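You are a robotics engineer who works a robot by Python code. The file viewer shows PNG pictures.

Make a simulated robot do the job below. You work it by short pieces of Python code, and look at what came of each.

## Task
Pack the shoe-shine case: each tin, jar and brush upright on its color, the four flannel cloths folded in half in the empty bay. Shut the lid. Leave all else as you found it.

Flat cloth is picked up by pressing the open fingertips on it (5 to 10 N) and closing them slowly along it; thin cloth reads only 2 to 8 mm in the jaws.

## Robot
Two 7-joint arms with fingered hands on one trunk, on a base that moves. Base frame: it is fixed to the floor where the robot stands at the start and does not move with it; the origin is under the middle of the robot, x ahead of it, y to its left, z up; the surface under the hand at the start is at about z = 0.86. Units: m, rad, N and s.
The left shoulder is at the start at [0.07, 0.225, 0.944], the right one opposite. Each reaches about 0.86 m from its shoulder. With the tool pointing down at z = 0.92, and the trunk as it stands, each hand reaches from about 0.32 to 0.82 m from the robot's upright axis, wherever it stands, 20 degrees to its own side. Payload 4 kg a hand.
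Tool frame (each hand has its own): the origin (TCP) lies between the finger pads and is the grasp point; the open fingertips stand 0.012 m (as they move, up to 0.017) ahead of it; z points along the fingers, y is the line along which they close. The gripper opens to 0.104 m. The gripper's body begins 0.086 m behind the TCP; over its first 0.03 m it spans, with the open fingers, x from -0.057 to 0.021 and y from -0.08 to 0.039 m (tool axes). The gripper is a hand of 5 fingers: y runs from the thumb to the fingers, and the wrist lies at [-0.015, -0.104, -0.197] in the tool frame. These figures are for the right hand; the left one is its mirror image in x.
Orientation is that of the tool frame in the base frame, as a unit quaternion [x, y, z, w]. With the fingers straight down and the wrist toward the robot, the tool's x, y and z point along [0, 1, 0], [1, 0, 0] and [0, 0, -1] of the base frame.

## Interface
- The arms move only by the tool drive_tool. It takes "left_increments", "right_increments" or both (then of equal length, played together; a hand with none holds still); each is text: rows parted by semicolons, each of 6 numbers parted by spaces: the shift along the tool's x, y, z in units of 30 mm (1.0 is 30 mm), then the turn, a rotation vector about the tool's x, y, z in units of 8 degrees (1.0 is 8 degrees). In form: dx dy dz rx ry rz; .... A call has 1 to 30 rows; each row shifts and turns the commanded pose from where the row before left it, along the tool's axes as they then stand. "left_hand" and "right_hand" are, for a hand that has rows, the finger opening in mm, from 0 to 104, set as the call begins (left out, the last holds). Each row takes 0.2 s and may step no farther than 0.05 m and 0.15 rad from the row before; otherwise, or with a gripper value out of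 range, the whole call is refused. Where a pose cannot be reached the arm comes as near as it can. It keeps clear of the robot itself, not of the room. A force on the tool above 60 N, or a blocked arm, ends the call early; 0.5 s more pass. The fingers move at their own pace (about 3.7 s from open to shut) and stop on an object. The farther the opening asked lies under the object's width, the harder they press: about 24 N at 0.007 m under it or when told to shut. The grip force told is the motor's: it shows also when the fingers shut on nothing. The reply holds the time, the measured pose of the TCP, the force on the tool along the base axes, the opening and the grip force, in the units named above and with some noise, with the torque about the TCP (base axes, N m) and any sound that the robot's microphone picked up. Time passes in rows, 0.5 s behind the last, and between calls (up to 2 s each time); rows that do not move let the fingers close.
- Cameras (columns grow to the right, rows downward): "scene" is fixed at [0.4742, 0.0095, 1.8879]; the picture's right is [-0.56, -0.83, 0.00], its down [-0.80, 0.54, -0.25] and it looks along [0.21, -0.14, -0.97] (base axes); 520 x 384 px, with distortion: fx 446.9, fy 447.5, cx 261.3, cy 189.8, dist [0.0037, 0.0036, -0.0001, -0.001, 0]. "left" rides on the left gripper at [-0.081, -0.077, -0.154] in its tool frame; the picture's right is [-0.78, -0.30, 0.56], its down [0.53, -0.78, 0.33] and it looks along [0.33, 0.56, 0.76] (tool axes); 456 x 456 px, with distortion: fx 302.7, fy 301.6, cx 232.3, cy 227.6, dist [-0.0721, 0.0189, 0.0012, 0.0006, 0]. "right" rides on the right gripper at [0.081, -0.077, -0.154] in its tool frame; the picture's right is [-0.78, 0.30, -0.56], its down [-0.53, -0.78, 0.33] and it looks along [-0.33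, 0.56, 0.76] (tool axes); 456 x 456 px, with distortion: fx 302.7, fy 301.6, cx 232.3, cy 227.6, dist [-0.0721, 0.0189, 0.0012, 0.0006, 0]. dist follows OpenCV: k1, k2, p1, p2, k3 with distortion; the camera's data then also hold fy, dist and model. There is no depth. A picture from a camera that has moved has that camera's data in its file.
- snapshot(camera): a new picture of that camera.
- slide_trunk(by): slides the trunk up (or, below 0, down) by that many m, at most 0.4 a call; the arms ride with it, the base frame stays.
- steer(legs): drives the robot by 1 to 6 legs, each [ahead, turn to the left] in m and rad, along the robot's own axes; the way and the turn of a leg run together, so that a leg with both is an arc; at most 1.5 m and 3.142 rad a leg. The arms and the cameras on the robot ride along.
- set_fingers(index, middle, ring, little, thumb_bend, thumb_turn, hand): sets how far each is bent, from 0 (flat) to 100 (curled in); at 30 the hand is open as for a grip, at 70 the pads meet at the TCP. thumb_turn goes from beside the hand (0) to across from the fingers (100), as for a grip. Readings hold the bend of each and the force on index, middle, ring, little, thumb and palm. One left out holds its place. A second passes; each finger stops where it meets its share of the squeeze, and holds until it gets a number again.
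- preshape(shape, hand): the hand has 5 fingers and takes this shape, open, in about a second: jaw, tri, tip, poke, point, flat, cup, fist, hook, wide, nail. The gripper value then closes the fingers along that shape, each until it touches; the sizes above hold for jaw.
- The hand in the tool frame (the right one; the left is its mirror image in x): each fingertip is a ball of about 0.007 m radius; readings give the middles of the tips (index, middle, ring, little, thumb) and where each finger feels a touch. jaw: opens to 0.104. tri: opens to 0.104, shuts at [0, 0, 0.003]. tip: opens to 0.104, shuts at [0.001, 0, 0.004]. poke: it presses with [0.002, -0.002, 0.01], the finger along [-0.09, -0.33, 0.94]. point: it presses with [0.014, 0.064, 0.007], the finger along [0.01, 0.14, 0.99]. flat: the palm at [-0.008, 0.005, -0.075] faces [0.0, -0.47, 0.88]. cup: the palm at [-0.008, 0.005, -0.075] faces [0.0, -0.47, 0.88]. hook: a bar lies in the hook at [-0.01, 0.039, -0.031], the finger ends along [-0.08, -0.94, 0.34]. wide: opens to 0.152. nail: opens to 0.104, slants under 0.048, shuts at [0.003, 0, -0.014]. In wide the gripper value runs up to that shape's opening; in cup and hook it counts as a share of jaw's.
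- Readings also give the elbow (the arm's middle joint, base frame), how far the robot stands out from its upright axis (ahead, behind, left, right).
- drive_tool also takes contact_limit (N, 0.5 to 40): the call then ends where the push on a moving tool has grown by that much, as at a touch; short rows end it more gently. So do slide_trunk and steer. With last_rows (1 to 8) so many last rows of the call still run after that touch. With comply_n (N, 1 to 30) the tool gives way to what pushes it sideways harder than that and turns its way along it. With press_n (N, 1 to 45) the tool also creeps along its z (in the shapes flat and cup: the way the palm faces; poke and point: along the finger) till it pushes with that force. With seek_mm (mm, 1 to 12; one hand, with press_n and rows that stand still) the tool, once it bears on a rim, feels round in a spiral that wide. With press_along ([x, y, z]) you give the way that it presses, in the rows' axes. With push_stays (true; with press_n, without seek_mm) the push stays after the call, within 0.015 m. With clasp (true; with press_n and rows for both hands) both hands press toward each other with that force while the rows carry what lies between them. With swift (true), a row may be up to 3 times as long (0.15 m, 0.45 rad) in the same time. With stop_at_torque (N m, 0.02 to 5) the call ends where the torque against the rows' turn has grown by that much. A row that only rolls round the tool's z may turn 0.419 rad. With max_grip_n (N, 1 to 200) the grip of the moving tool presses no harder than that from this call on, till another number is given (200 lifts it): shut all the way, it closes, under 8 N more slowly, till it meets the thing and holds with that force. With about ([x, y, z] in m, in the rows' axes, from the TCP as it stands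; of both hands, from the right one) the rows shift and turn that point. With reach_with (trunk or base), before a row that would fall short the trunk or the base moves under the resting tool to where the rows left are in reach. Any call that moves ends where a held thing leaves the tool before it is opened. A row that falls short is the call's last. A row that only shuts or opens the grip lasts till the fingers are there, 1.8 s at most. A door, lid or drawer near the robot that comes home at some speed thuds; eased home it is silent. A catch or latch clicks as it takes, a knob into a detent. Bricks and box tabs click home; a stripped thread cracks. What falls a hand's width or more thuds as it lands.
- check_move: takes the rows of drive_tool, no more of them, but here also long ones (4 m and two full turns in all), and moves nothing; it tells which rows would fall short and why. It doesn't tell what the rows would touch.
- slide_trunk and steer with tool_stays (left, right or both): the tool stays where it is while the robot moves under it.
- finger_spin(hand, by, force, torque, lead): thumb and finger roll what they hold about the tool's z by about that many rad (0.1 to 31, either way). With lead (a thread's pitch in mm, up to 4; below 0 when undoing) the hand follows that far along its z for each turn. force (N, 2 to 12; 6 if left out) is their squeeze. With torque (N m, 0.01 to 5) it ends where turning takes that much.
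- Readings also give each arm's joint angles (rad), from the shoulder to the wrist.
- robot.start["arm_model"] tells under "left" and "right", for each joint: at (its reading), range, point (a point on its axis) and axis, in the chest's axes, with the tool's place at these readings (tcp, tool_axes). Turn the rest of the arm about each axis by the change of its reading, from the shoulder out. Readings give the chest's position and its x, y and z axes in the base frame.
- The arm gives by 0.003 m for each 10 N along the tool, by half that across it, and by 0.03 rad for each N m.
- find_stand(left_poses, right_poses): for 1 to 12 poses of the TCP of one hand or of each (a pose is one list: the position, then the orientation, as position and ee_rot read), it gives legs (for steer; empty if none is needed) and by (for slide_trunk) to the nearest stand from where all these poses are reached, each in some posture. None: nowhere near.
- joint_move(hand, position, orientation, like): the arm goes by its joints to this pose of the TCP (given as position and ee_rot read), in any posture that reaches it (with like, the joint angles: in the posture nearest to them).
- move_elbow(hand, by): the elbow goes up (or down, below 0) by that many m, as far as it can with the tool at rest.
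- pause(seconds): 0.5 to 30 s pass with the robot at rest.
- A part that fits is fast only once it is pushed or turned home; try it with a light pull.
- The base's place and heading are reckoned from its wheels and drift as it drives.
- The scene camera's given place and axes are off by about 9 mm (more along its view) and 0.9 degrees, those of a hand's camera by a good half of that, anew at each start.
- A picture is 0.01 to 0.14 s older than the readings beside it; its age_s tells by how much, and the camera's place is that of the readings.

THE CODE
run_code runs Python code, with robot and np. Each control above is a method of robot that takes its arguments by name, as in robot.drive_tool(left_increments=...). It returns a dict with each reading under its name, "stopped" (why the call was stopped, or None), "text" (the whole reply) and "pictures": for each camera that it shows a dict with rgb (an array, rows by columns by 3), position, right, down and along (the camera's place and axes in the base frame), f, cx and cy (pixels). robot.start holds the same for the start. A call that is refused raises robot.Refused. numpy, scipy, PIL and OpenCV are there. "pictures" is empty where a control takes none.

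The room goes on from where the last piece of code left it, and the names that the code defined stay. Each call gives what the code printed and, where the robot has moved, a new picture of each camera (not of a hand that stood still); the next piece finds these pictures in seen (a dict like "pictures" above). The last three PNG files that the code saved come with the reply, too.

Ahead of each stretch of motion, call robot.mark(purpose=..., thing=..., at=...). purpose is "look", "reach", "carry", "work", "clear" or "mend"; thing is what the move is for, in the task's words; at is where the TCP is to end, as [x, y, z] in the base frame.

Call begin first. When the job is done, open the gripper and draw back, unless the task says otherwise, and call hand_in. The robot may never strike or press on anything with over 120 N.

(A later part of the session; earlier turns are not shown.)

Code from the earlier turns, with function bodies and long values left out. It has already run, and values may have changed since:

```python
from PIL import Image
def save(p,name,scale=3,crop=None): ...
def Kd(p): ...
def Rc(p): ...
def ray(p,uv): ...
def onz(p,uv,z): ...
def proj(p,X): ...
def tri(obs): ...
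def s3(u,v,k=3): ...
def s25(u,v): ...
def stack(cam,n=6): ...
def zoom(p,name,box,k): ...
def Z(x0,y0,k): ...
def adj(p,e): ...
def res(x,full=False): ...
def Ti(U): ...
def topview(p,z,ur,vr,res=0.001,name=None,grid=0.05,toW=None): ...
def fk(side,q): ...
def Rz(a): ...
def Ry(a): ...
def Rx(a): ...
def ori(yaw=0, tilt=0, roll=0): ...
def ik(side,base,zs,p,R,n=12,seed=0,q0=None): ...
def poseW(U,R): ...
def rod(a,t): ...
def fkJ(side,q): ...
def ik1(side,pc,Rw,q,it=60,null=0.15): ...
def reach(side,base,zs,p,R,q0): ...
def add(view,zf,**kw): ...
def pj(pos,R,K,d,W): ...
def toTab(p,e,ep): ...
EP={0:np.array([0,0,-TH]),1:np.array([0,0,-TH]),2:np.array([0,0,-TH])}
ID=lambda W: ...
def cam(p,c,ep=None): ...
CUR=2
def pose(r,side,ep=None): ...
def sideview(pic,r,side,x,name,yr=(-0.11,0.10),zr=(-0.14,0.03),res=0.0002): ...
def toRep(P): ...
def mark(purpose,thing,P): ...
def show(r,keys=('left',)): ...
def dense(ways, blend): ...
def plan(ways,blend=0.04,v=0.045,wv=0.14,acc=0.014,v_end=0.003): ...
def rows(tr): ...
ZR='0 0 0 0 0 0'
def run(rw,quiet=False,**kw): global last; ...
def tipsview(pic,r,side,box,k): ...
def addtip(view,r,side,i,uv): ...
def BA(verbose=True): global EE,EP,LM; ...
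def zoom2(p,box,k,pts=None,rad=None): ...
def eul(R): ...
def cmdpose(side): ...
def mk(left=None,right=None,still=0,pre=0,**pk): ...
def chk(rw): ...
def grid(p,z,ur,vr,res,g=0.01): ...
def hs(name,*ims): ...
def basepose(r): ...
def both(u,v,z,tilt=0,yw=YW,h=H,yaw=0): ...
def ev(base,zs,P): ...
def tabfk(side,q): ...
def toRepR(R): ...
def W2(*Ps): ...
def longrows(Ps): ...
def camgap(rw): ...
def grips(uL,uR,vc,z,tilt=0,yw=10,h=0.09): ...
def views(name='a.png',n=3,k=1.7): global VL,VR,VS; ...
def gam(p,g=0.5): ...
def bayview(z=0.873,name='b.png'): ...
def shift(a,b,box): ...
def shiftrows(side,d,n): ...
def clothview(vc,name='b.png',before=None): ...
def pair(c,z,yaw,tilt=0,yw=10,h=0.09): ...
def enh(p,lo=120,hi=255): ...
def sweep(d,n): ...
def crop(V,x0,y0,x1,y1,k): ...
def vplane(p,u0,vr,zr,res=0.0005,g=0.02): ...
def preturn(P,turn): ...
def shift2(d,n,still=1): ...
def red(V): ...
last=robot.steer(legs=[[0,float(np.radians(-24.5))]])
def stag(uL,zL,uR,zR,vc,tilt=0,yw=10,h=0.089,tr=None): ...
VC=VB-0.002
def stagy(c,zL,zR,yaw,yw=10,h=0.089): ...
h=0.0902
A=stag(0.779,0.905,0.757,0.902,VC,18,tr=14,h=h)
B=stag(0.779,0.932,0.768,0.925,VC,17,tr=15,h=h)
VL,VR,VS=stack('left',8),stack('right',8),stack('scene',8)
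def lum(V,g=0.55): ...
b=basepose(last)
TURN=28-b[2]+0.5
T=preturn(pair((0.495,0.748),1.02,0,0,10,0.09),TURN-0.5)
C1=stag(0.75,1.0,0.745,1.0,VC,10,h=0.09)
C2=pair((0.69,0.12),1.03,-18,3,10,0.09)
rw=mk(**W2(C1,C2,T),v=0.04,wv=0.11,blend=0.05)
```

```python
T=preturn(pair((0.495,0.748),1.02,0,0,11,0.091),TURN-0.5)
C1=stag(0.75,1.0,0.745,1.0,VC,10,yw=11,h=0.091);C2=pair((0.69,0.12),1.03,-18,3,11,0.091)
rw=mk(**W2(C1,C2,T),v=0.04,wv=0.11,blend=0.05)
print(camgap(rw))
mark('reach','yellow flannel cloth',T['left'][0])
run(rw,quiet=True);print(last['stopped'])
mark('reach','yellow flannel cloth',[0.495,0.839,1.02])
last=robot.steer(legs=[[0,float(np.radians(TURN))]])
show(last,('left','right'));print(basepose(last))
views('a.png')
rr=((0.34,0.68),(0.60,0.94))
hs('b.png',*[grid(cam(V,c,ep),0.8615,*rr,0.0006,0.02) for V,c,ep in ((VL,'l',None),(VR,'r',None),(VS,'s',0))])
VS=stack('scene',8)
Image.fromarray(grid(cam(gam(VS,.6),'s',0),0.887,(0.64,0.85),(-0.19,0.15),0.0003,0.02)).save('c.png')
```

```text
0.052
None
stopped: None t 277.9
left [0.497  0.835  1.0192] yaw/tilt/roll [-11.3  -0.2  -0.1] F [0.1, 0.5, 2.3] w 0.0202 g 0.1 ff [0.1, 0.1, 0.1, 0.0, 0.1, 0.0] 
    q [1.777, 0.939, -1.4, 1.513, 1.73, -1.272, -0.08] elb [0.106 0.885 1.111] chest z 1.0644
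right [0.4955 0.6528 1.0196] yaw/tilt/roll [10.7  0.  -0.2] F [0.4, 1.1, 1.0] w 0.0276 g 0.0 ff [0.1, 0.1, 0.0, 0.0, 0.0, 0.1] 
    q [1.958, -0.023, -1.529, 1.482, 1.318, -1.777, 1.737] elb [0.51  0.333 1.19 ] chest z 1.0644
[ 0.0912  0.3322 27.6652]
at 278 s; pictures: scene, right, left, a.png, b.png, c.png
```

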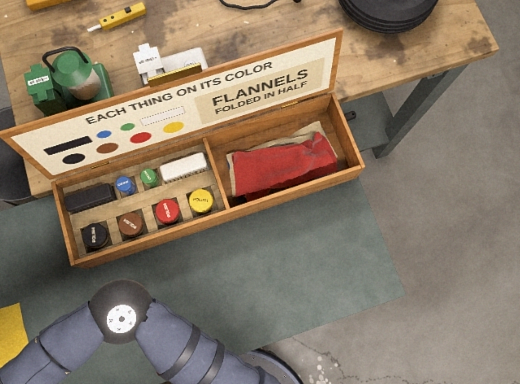

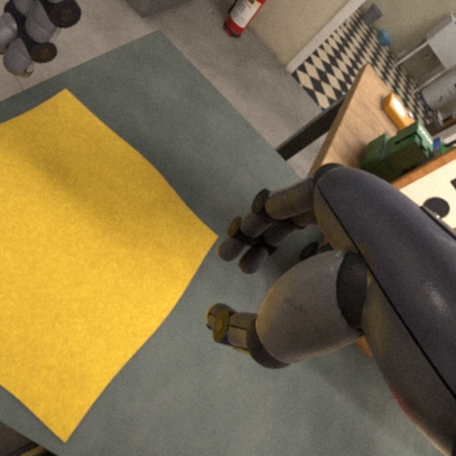

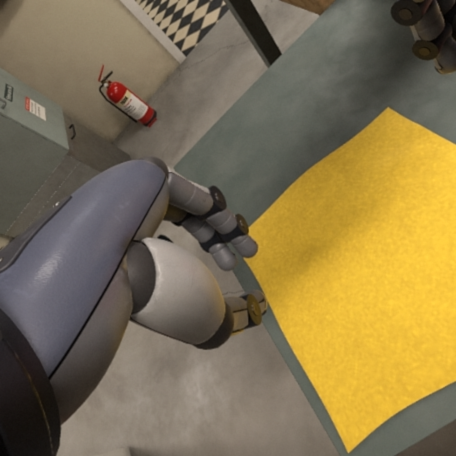

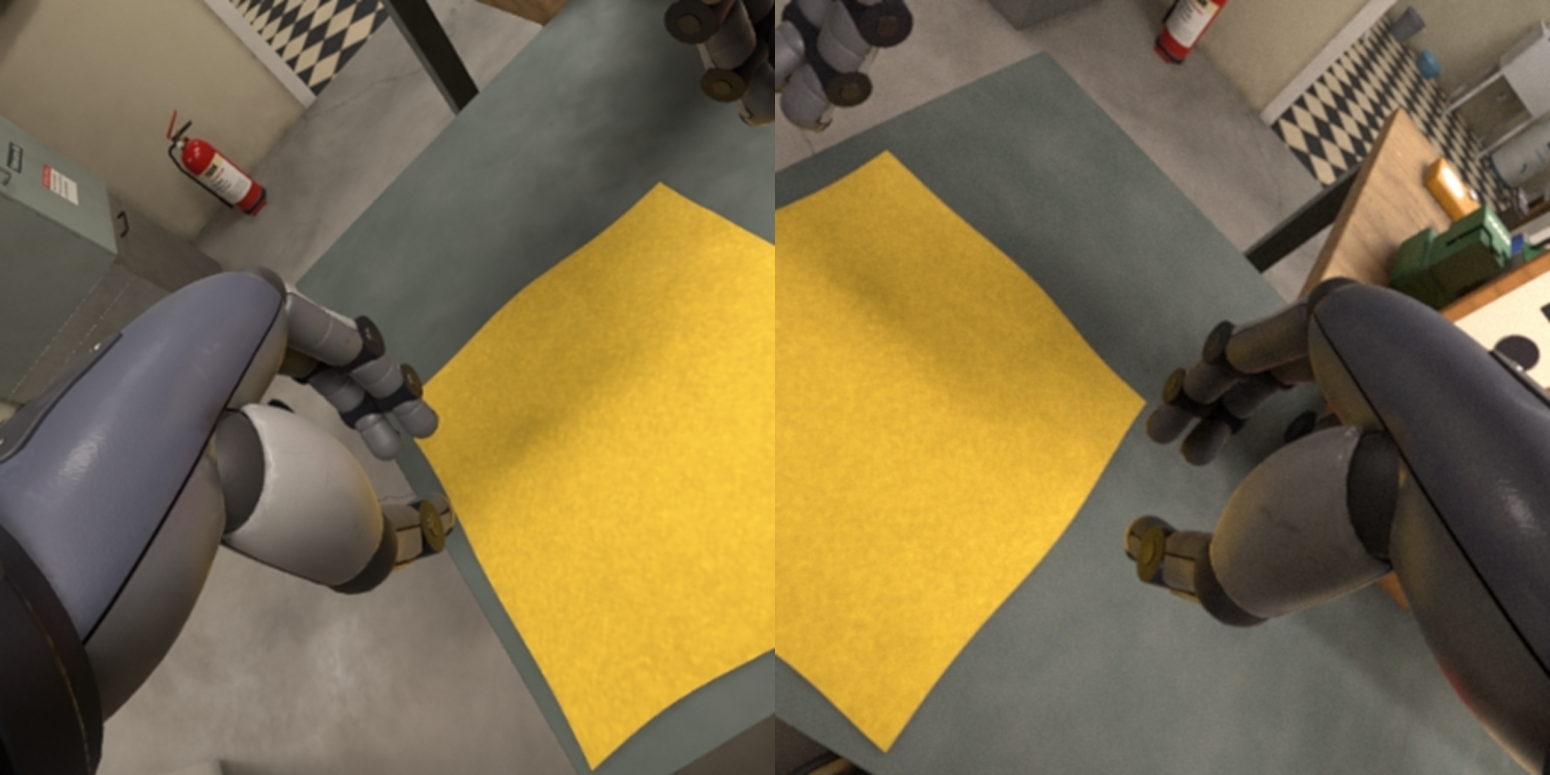

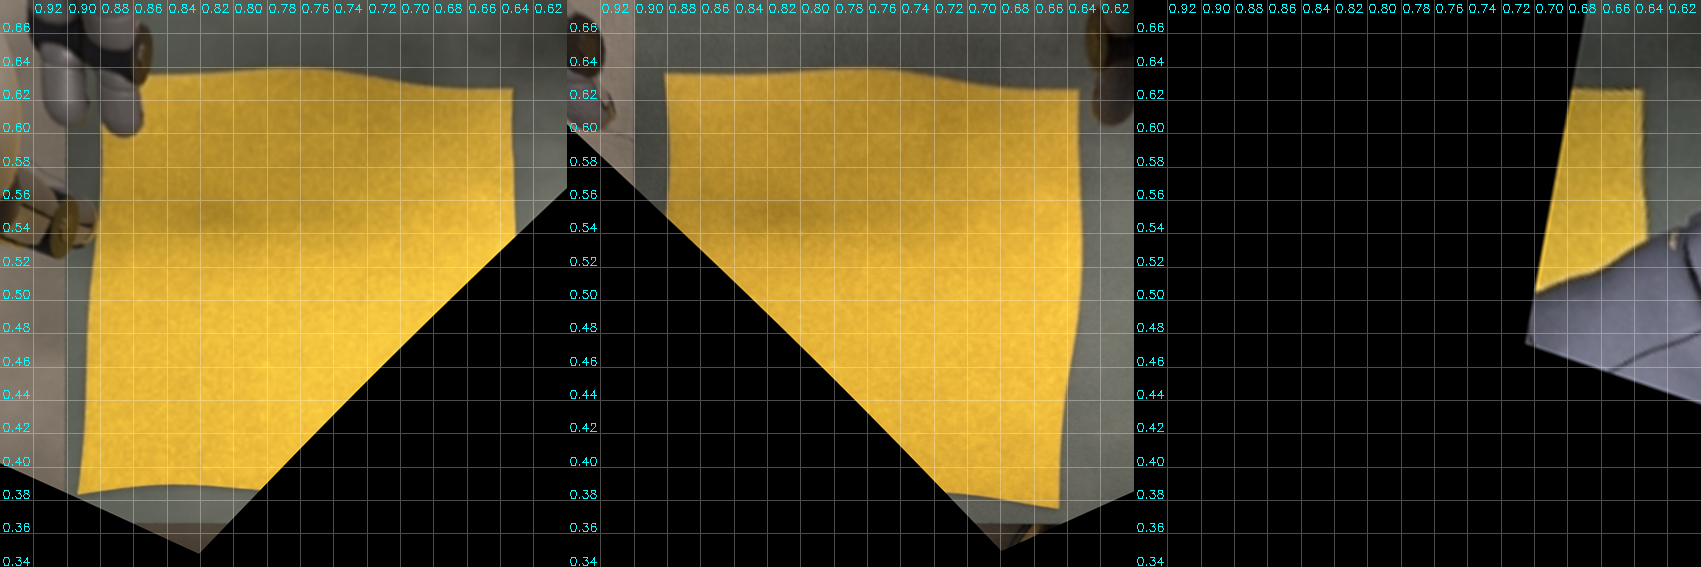

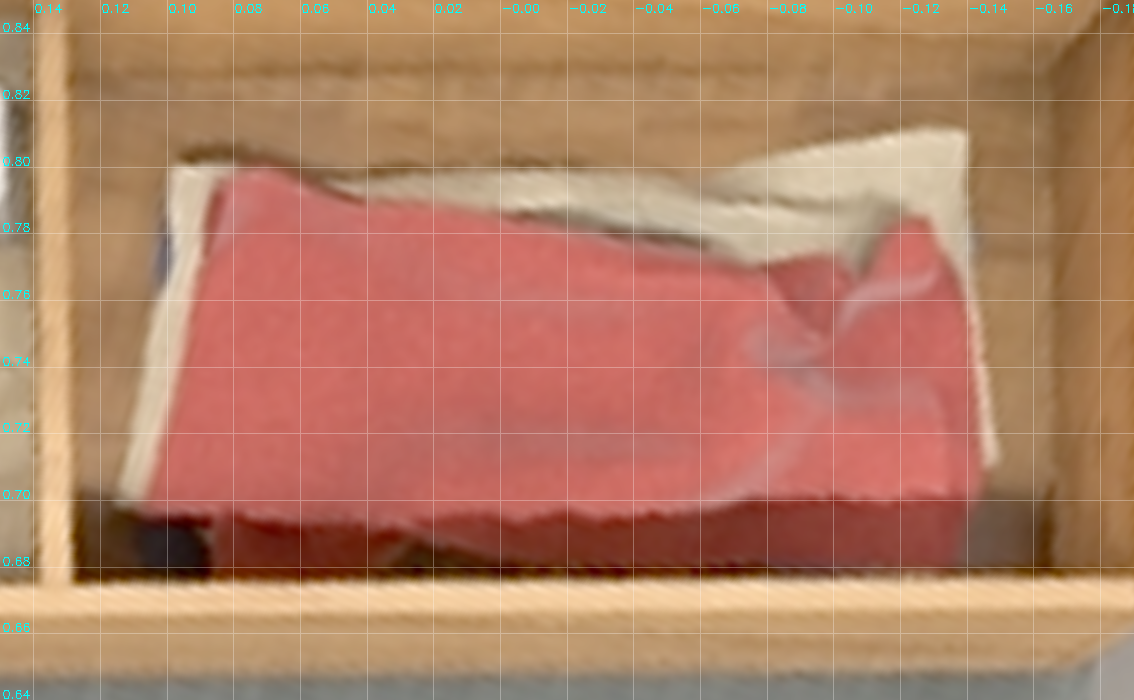

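```python
G=pair((0.516,0.7585),0.8745,-3,1.5,9.5,0.091)
G0=pair((0.514,0.757),0.92,-3,1.5,9.5,0.091)
rw=mk(**W2(G0,G),v=0.02,wv=0.06,blend=0.02)
chk(rw);print(camgap(rw))
mark('reach','yellow flannel cloth',G['left'][0])
run(rw,quiet=True,left_hand=64,right_hand=64)
run({'left':[ZR]*6,'right':[ZR]*6},press_n=8)
print(last['left_fingertips'],last['right_fingertips'],last['left_mean force'],last['right_mean force'])
views('a.png');clothview(0.7585,'b.png')
```

```text
9 rows; ['every row is in reach']
0.052
stopped: None t 282.0
left [0.5206 0.8483 0.8724] yaw/tilt/roll [-12.5   1.5   0.2] F [1.0, 2.6, 7.0] w 0.0634 g 0.0 ff [0.1, 0.1, 0.1, 0.0, 0.0, 0.1] 
    q [1.515, 0.951, -1.478, 1.506, 1.649, -0.953, -0.185] elb [0.108 0.887 1.053] chest z 1.0626
right [0.511  0.6669 0.8727] yaw/tilt/roll [6.6 1.2 0.2] F [2.1, 1.5, 9.6] w 0.0643 g 0.0 ff [0.0, 0.0, 0.1, 0.0, 0.0, 0.0] 
    q [1.67, -0.063, -1.665, 1.487, 1.051, -1.703, 1.897] elb [0.524 0.354 1.094] chest z 1.0626
>> left joints allow a turn about the tool's z of: [1.571, -3.316]
>> right joints allow a turn about the tool's z of: [0.873, -3.142]
[[-0.0093, 0.0393, 0.004], [0.0078, 0.0389, 0.0049], [0.0249, -0.0067, -0.0556], [0.0369, -0.0085, -0.0603], [0.0006, -0.04, 0.003]] [[0.0085, 0.0384, 0.0038], [-0.009, 0.0395, 0.0043], [-0.025, -0.0072, -0.0557], [-0.0367, -0.0083, -0.0613], [0.0002, -0.0382, 0.0035]] [0.69, 1.97, 5.73] [1.2, 1.69, 6.59]
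at 282 s; pictures: scene, right, left, a.png, b.png
```

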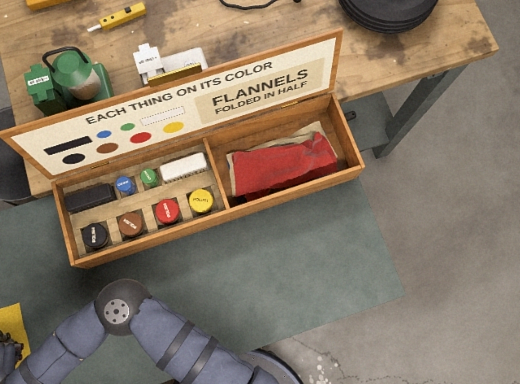

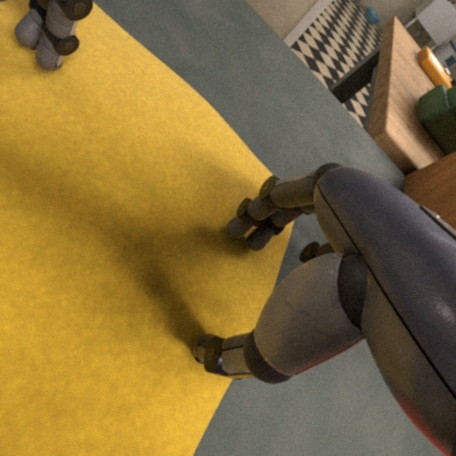

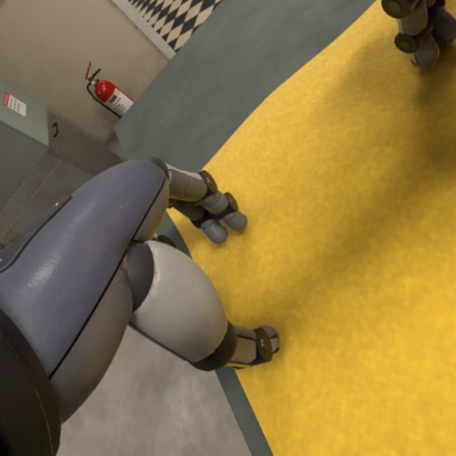

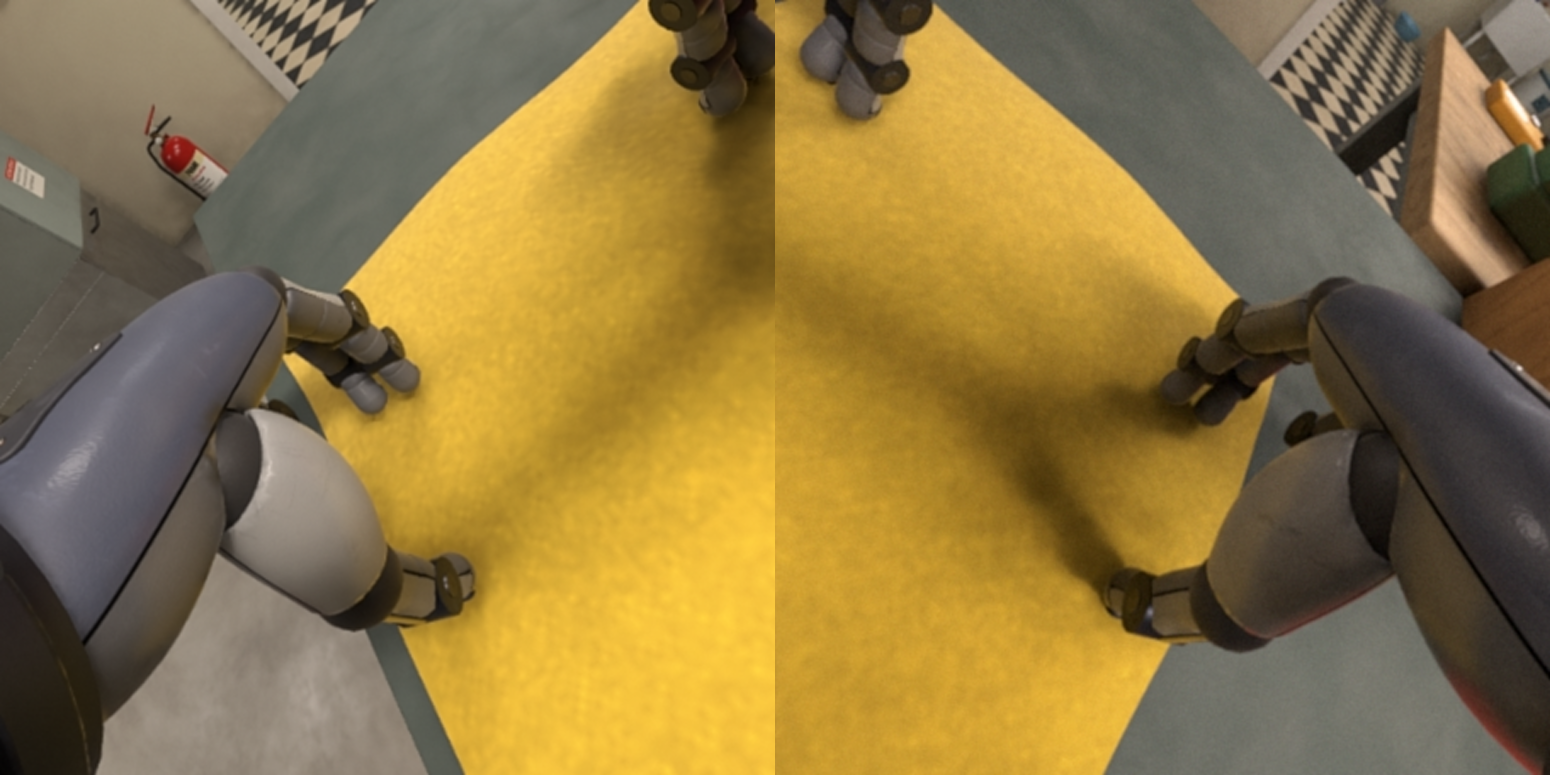

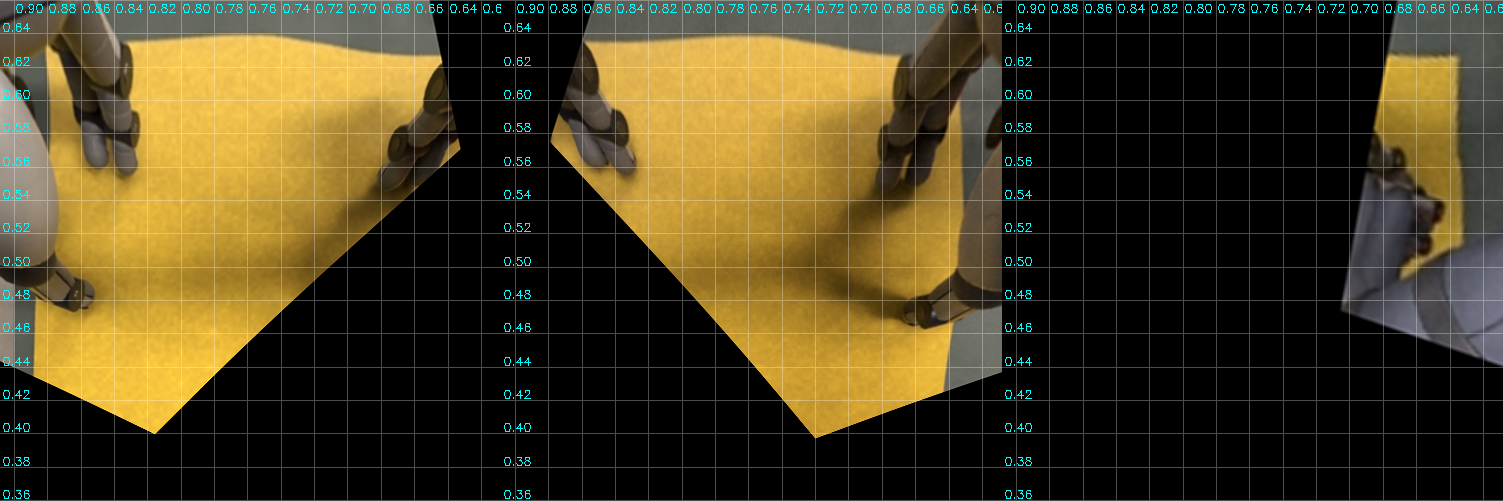

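```python
mark('work','yellow flannel cloth',G['left'][0]+[0.018,0,0])
run(shift2([0.018,-0.001,0],6,1),left_hand=30,right_hand=30,press_n=8,max_grip_n=18)
print(last['left_fingertips'],last['right_fingertips'])
views('a.png');clothview(0.7585,'b.png')
```

```text
stopped: stopped in row 7 (right hand): the held thing left the tool; the commanded pose is now the measured one t 283.8
left [0.5361 0.8481 0.8699] yaw/tilt/roll [-12.3   1.3   0.1] F [1.3, -1.2, 2.8] w 0.018 g 17.7 ff [0.1, 0.1, 0.0, 0.1, 0.0, 0.0] 
    q [1.511, 0.904, -1.475, 1.452, 1.646, -0.956, -0.192] elb [0.123 0.883 1.051] chest z 1.0624
right [0.5234 0.667  0.871 ] yaw/tilt/roll [6.5 0.9 0.1] F [2.6, 0.1, 0.7] w 0.0209 g 18.0 ff [0.1, 0.0, 0.0, 0.1, 0.0, 0.0] 
    q [1.665, -0.045, -1.663, 1.47, 1.045, -1.686, 1.871] elb [0.528 0.349 1.092] chest z 1.0624
>> left joints allow a turn about the tool's z of: [1.396, -3.142]
>> right joints allow a turn about the tool's z of: [0.873, -2.967]
>> stopped in row 7 (right hand): the held thing left the tool; the commanded pose is now the measured one
[[-0.0083, 0.0051, 0.0008], [0.0099, 0.004, -0.0005], [0.025, -0.0074, -0.0594], [0.036, -0.0075, -0.0655], [-0.0026, -0.0095, 0.0003]] [[0.0072, 0.0067, 0.001], [-0.009, 0.0086, 0.0003], [-0.025, -0.007, -0.0591], [-0.0363, -0.0077, -0.0653], [0.0015, -0.0105, -0.0008]]
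at 284 s; pictures: scene, right, left, a.png, b.png
```

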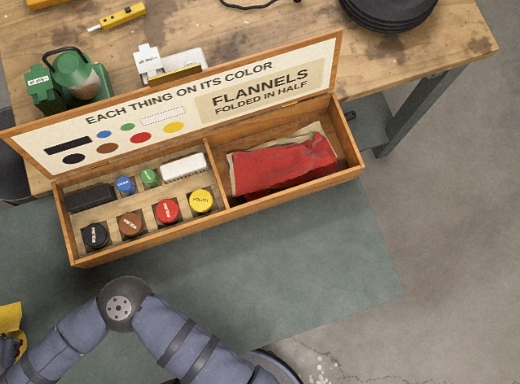

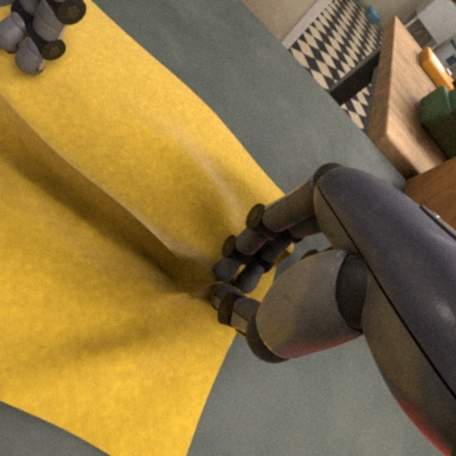

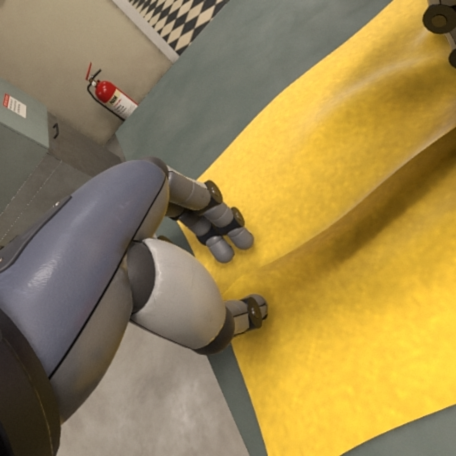

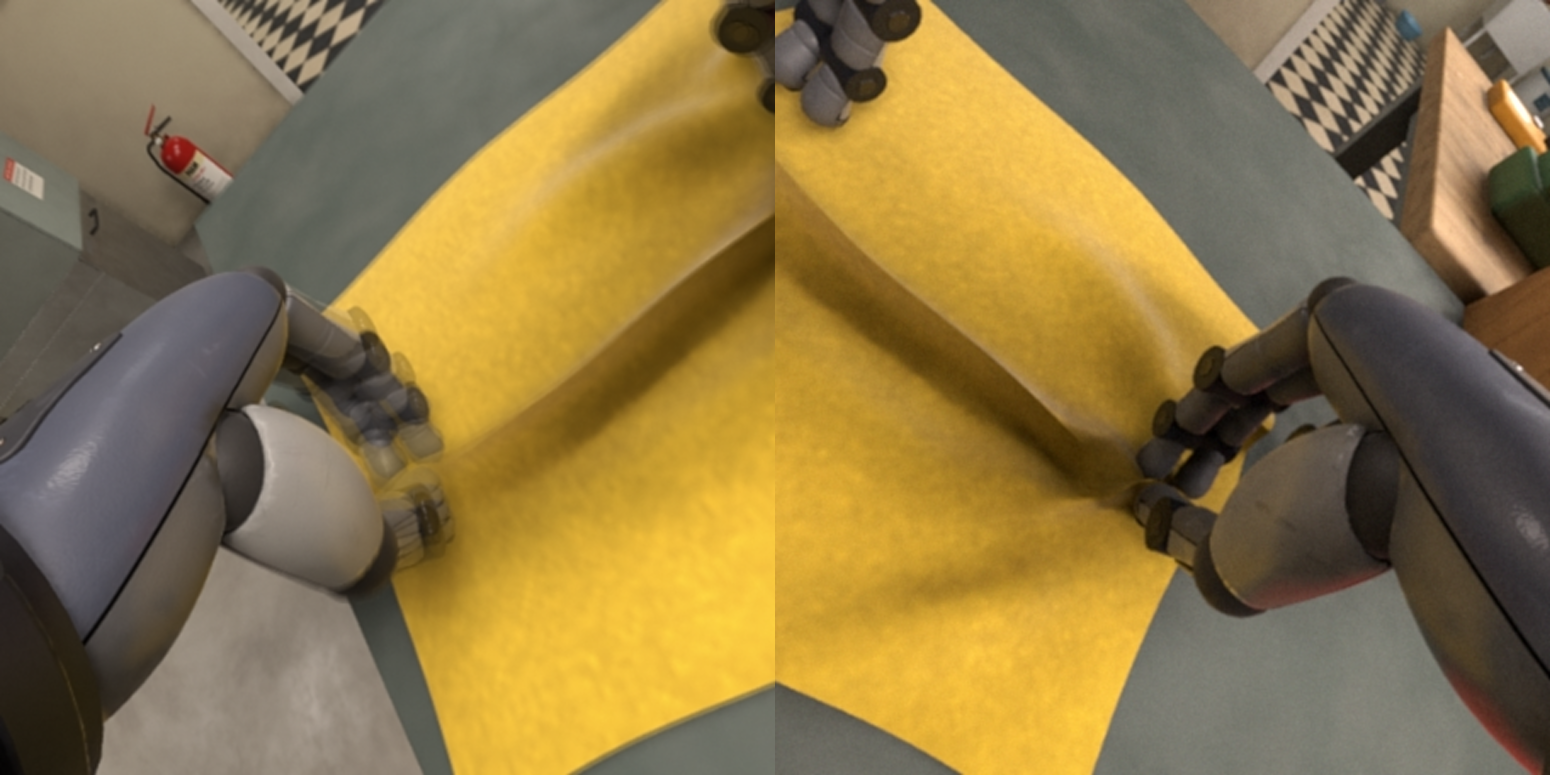

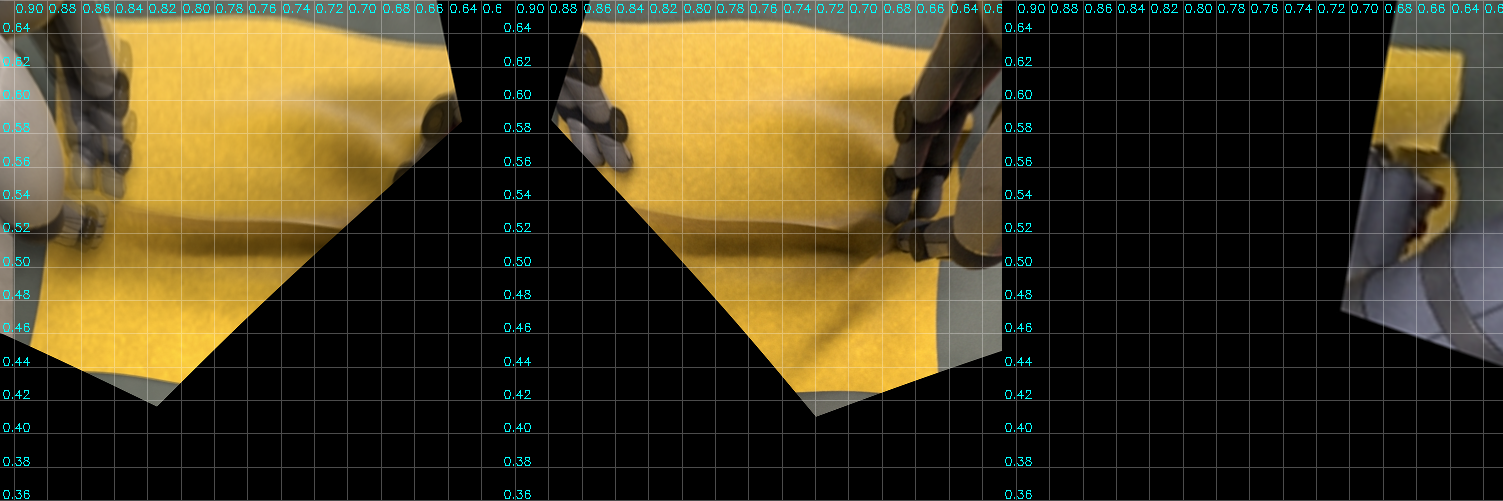

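```python
VL,VR,VS=stack('left',6),stack('right',6),stack('scene',4)
def yel(V):
    q=dict(V);a=np.asarray(V['rgb'],float);q['rgb']=np.clip((a-[60,40,0])*[1.35,1.45,1.6],0,255);return q
hs('a.png',crop(yel(VL),170,150,370,400,4),crop(yel(VR),100,150,300,400,4))
rr=((0.39,0.68),(0.61,0.91))
hs('b.png',*[grid(cam(V,c,ep),0.8615,*rr,0.0004,0.02) for V,c,ep in ((VL,'l',None),(VR,'r',None))])
for s in ('left','right'):
    key=s+' fingertips at the last pose, as now bent (base frame)'
    t=np.array(robot.check_move(**{s+'_increments':ZR})[key]);e=EP[CUR]
    print(s,(t@Rz(np.degrees(e[2])).T+[e[0],e[1],0])[[0,1,4]].round(4))
```

```text
left [[0.5589 0.8356 0.867 ]
 [0.5619 0.8528 0.867 ]
 [0.5156 0.8528 0.867 ]]
right [[0.528  0.6757 0.869 ]
 [0.5311 0.659  0.869 ]
 [0.5125 0.6678 0.871 ]]
at 284 s; pictures: scene, a.png, b.png
```

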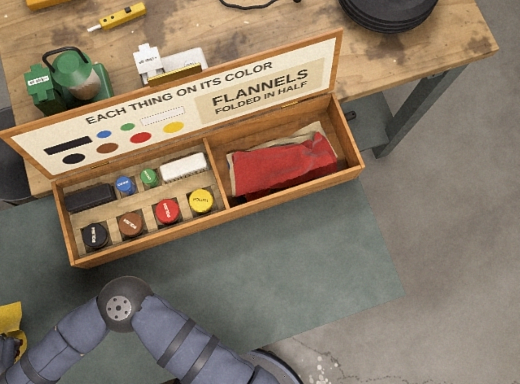

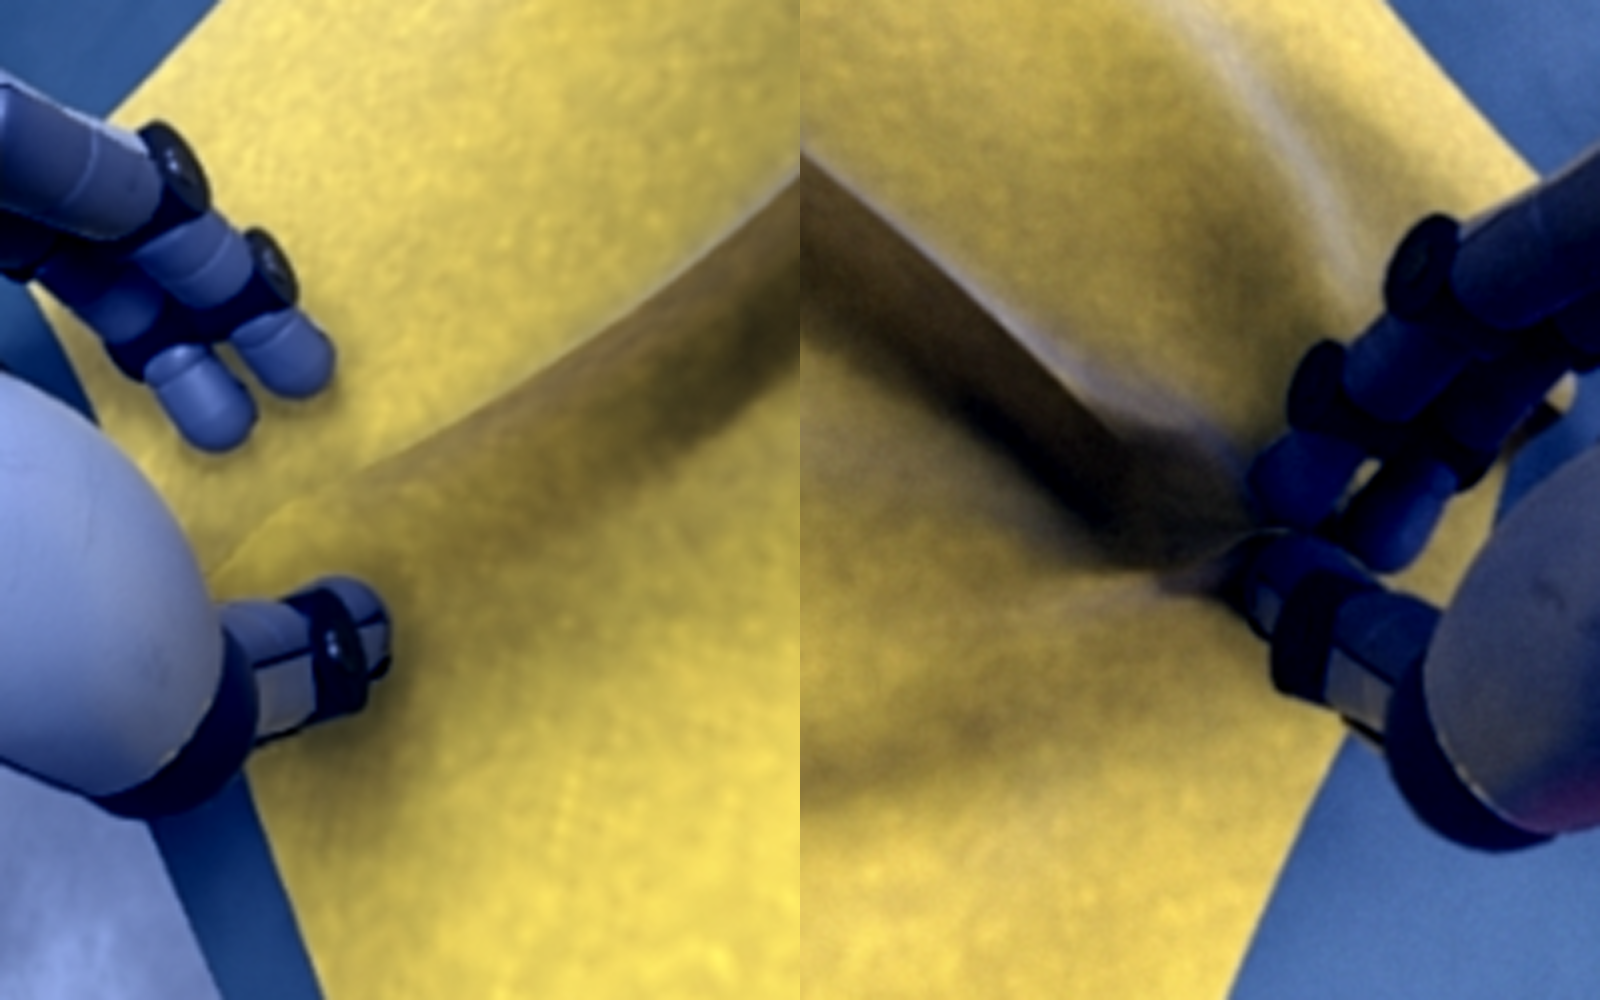

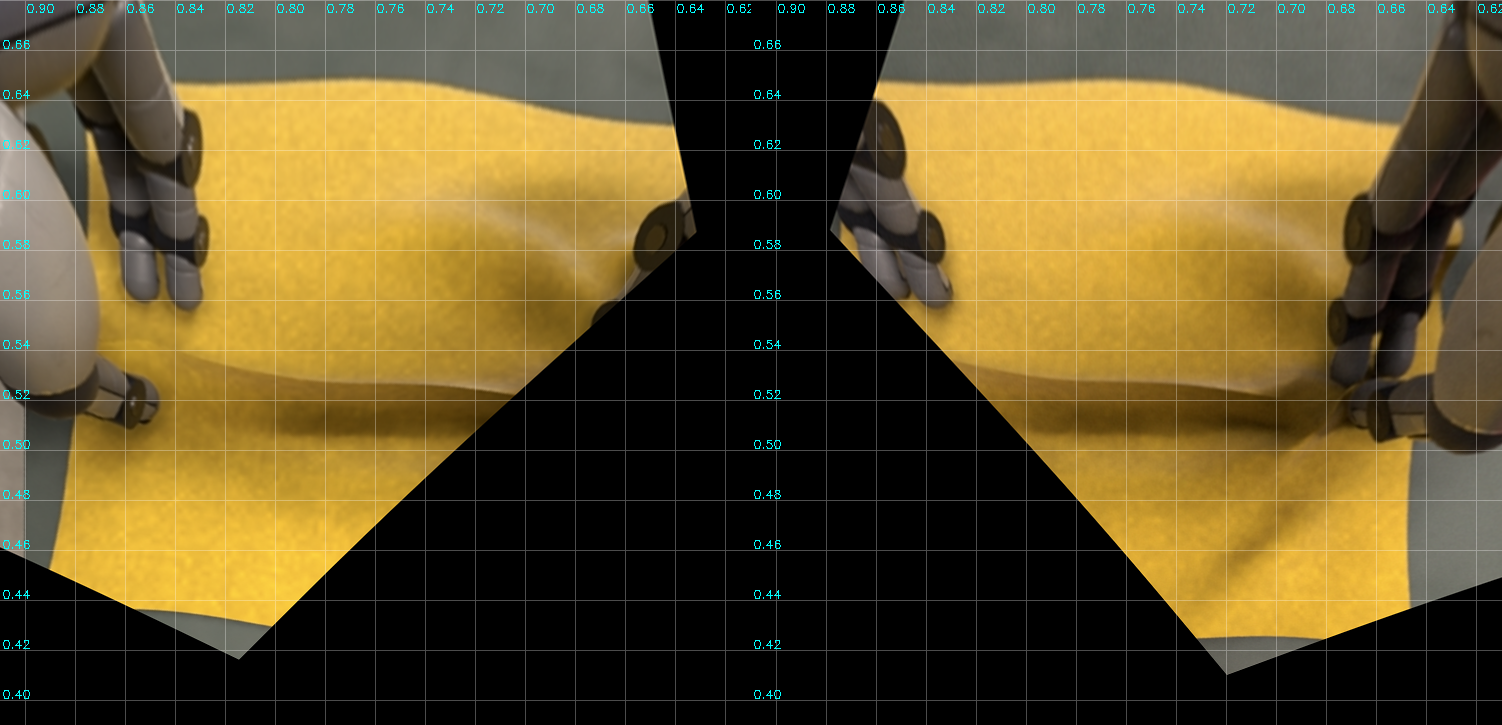

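```python
VR=stack('right',12);VS=stack('scene',10)
Image.fromarray(crop(gam(VR,.5),140,190,310,350,6)).save('a.png')
Image.fromarray(crop(gam(VS,.6),0,295,60,384,12)).save('b.png')
```

```text
at 284 s; pictures: a.png, b.png
```

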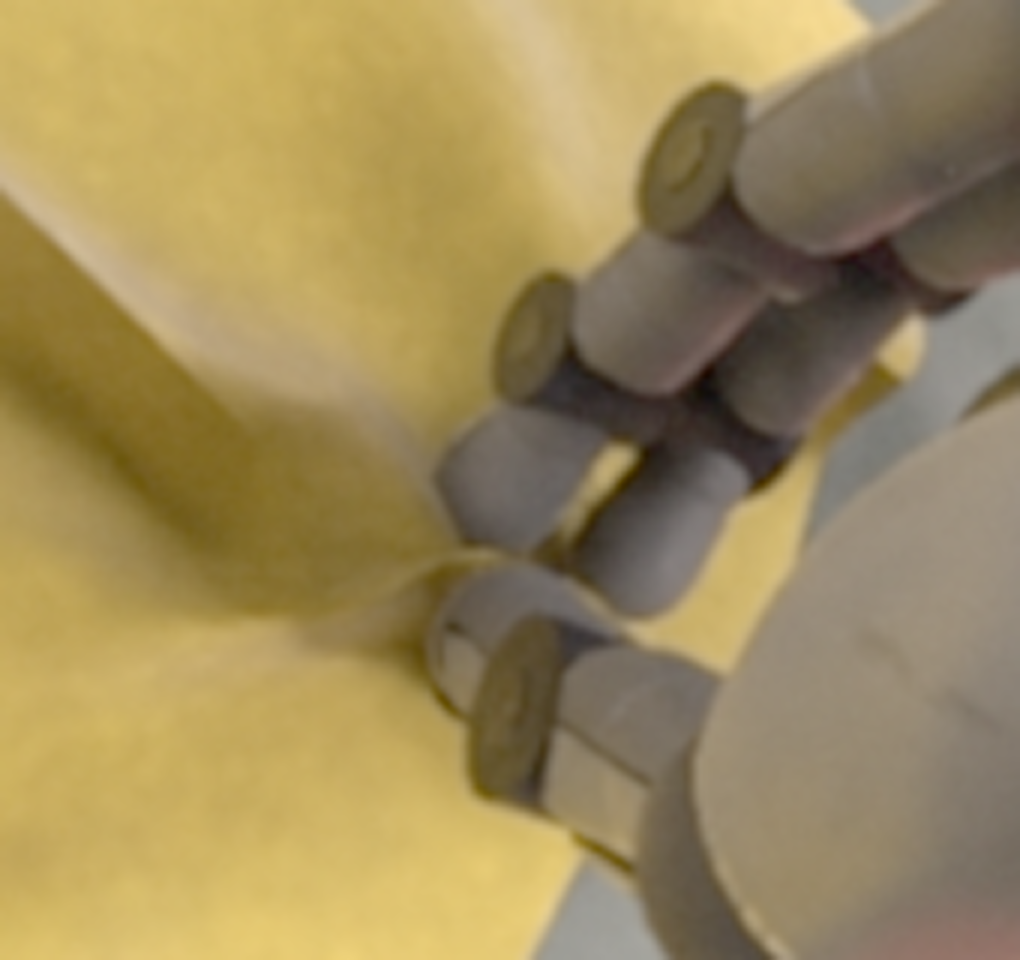

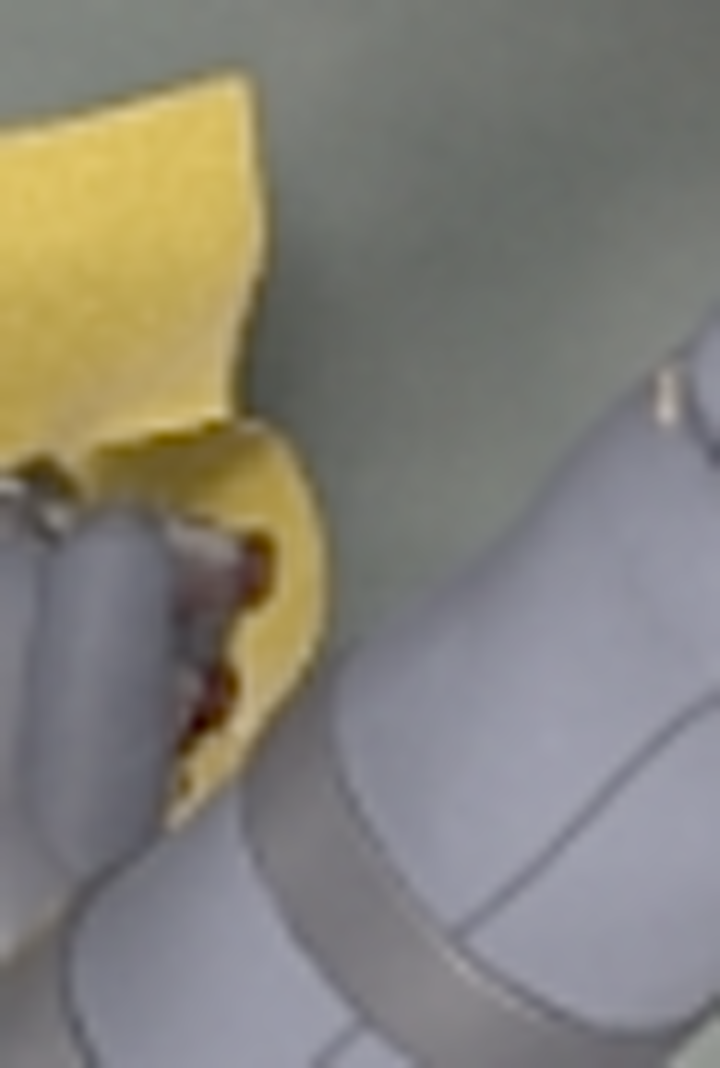

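```python
mark('work','yellow flannel cloth',[0.539,0.848,0.872])
run({'left':shiftrows('left',[0.004,0,0],4)+[ZR]*3,'right':[ZR]*7},left_hand=0,right_hand=0,press_n=6,max_grip_n=18)
print(last['left_fingertips'],last['right_fingertips'])
pl,Rl=cmdpose('left');pr,Rr=cmdpose('right')
L1=(np.array([pl[0],pl[1],0.92]),Rl);R1=(np.array([pr[0]+0.003,pr[1],0.92]),Rr)
rw=mk(left=[L1],right=[R1],v=0.009)
mark('carry','yellow flannel cloth',L1[0])
run(rw)
views('a.png');hs('b.png',*[grid(cam(V,c,ep),0.8615,*rr,0.0004,0.02) for V,c,ep in ((VL,'l',None),(VR,'r',None))])
```

```text
stopped: None t 286.2
left [0.5392 0.8477 0.8713] yaw/tilt/roll [-12.3   1.4   0.2] F [-1.5, 1.6, 2.3] w 0.0026 g 17.8 ff [0.0, 0.1, 0.0, 0.0, 0.0, 0.0] 
    q [1.513, 0.892, -1.473, 1.436, 1.646, -0.96, -0.195] elb [0.126 0.883 1.052] chest z 1.0626
right [0.524  0.6673 0.8735] yaw/tilt/roll [6.5 1.2 0.3] F [1.4, -0.1, 6.7] w 0.0005 g 17.9 ff [0.0, 0.1, 0.0, 0.0, 0.0, 0.0] 
    q [1.667, -0.045, -1.662, 1.468, 1.04, -1.686, 1.869] elb [0.528 0.349 1.092] chest z 1.0626
>> left joints allow a turn about the tool's z of: [1.222, -2.967]
>> right joints allow a turn about the tool's z of: [0.873, -2.967]
[[-0.0081, -0.0006, 0.0028], [0.0098, -0.0021, 0.0023], [0.0239, -0.0071, -0.0577], [0.036, -0.0083, -0.0645], [-0.0009, -0.0134, 0.0011]] [[0.0065, 0.0017, 0.0041], [-0.0131, 0.0001, 0.0018], [-0.0252, -0.0041, -0.065], [-0.037, -0.0051, -0.0713], [0.0023, -0.0122, 0.002]]
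stopped: None t 288.1
left [0.5399 0.849  0.9202] yaw/tilt/roll [-12.2   1.4   0.1] F [0.5, 0.4, 0.0] w 0.0 g 18.3 ff [0.0, 0.0, 0.1, 0.0, 0.1, 0.1] 
    q [1.583, 0.883, -1.428, 1.422, 1.669, -1.063, -0.183] elb [0.13  0.882 1.068] chest z 1.0625
right [0.5263 0.6676 0.9204] yaw/tilt/roll [6.6 0.9 0.1] F [1.3, 1.7, -1.5] w 0.0 g 18.1 ff [0.0, 0.0, 0.0, 0.0, 0.1, 0.0] 
    q [1.731, -0.042, -1.59, 1.45, 1.091, -1.742, 1.806] elb [0.525 0.347 1.115] chest z 1.0625
>> left joints allow a turn about the tool's z of: [1.222, -2.967]
>> right joints allow a turn about the tool's z of: [0.873, -2.967]
at 290 s; pictures: scene, right, left, a.png, b.png
```

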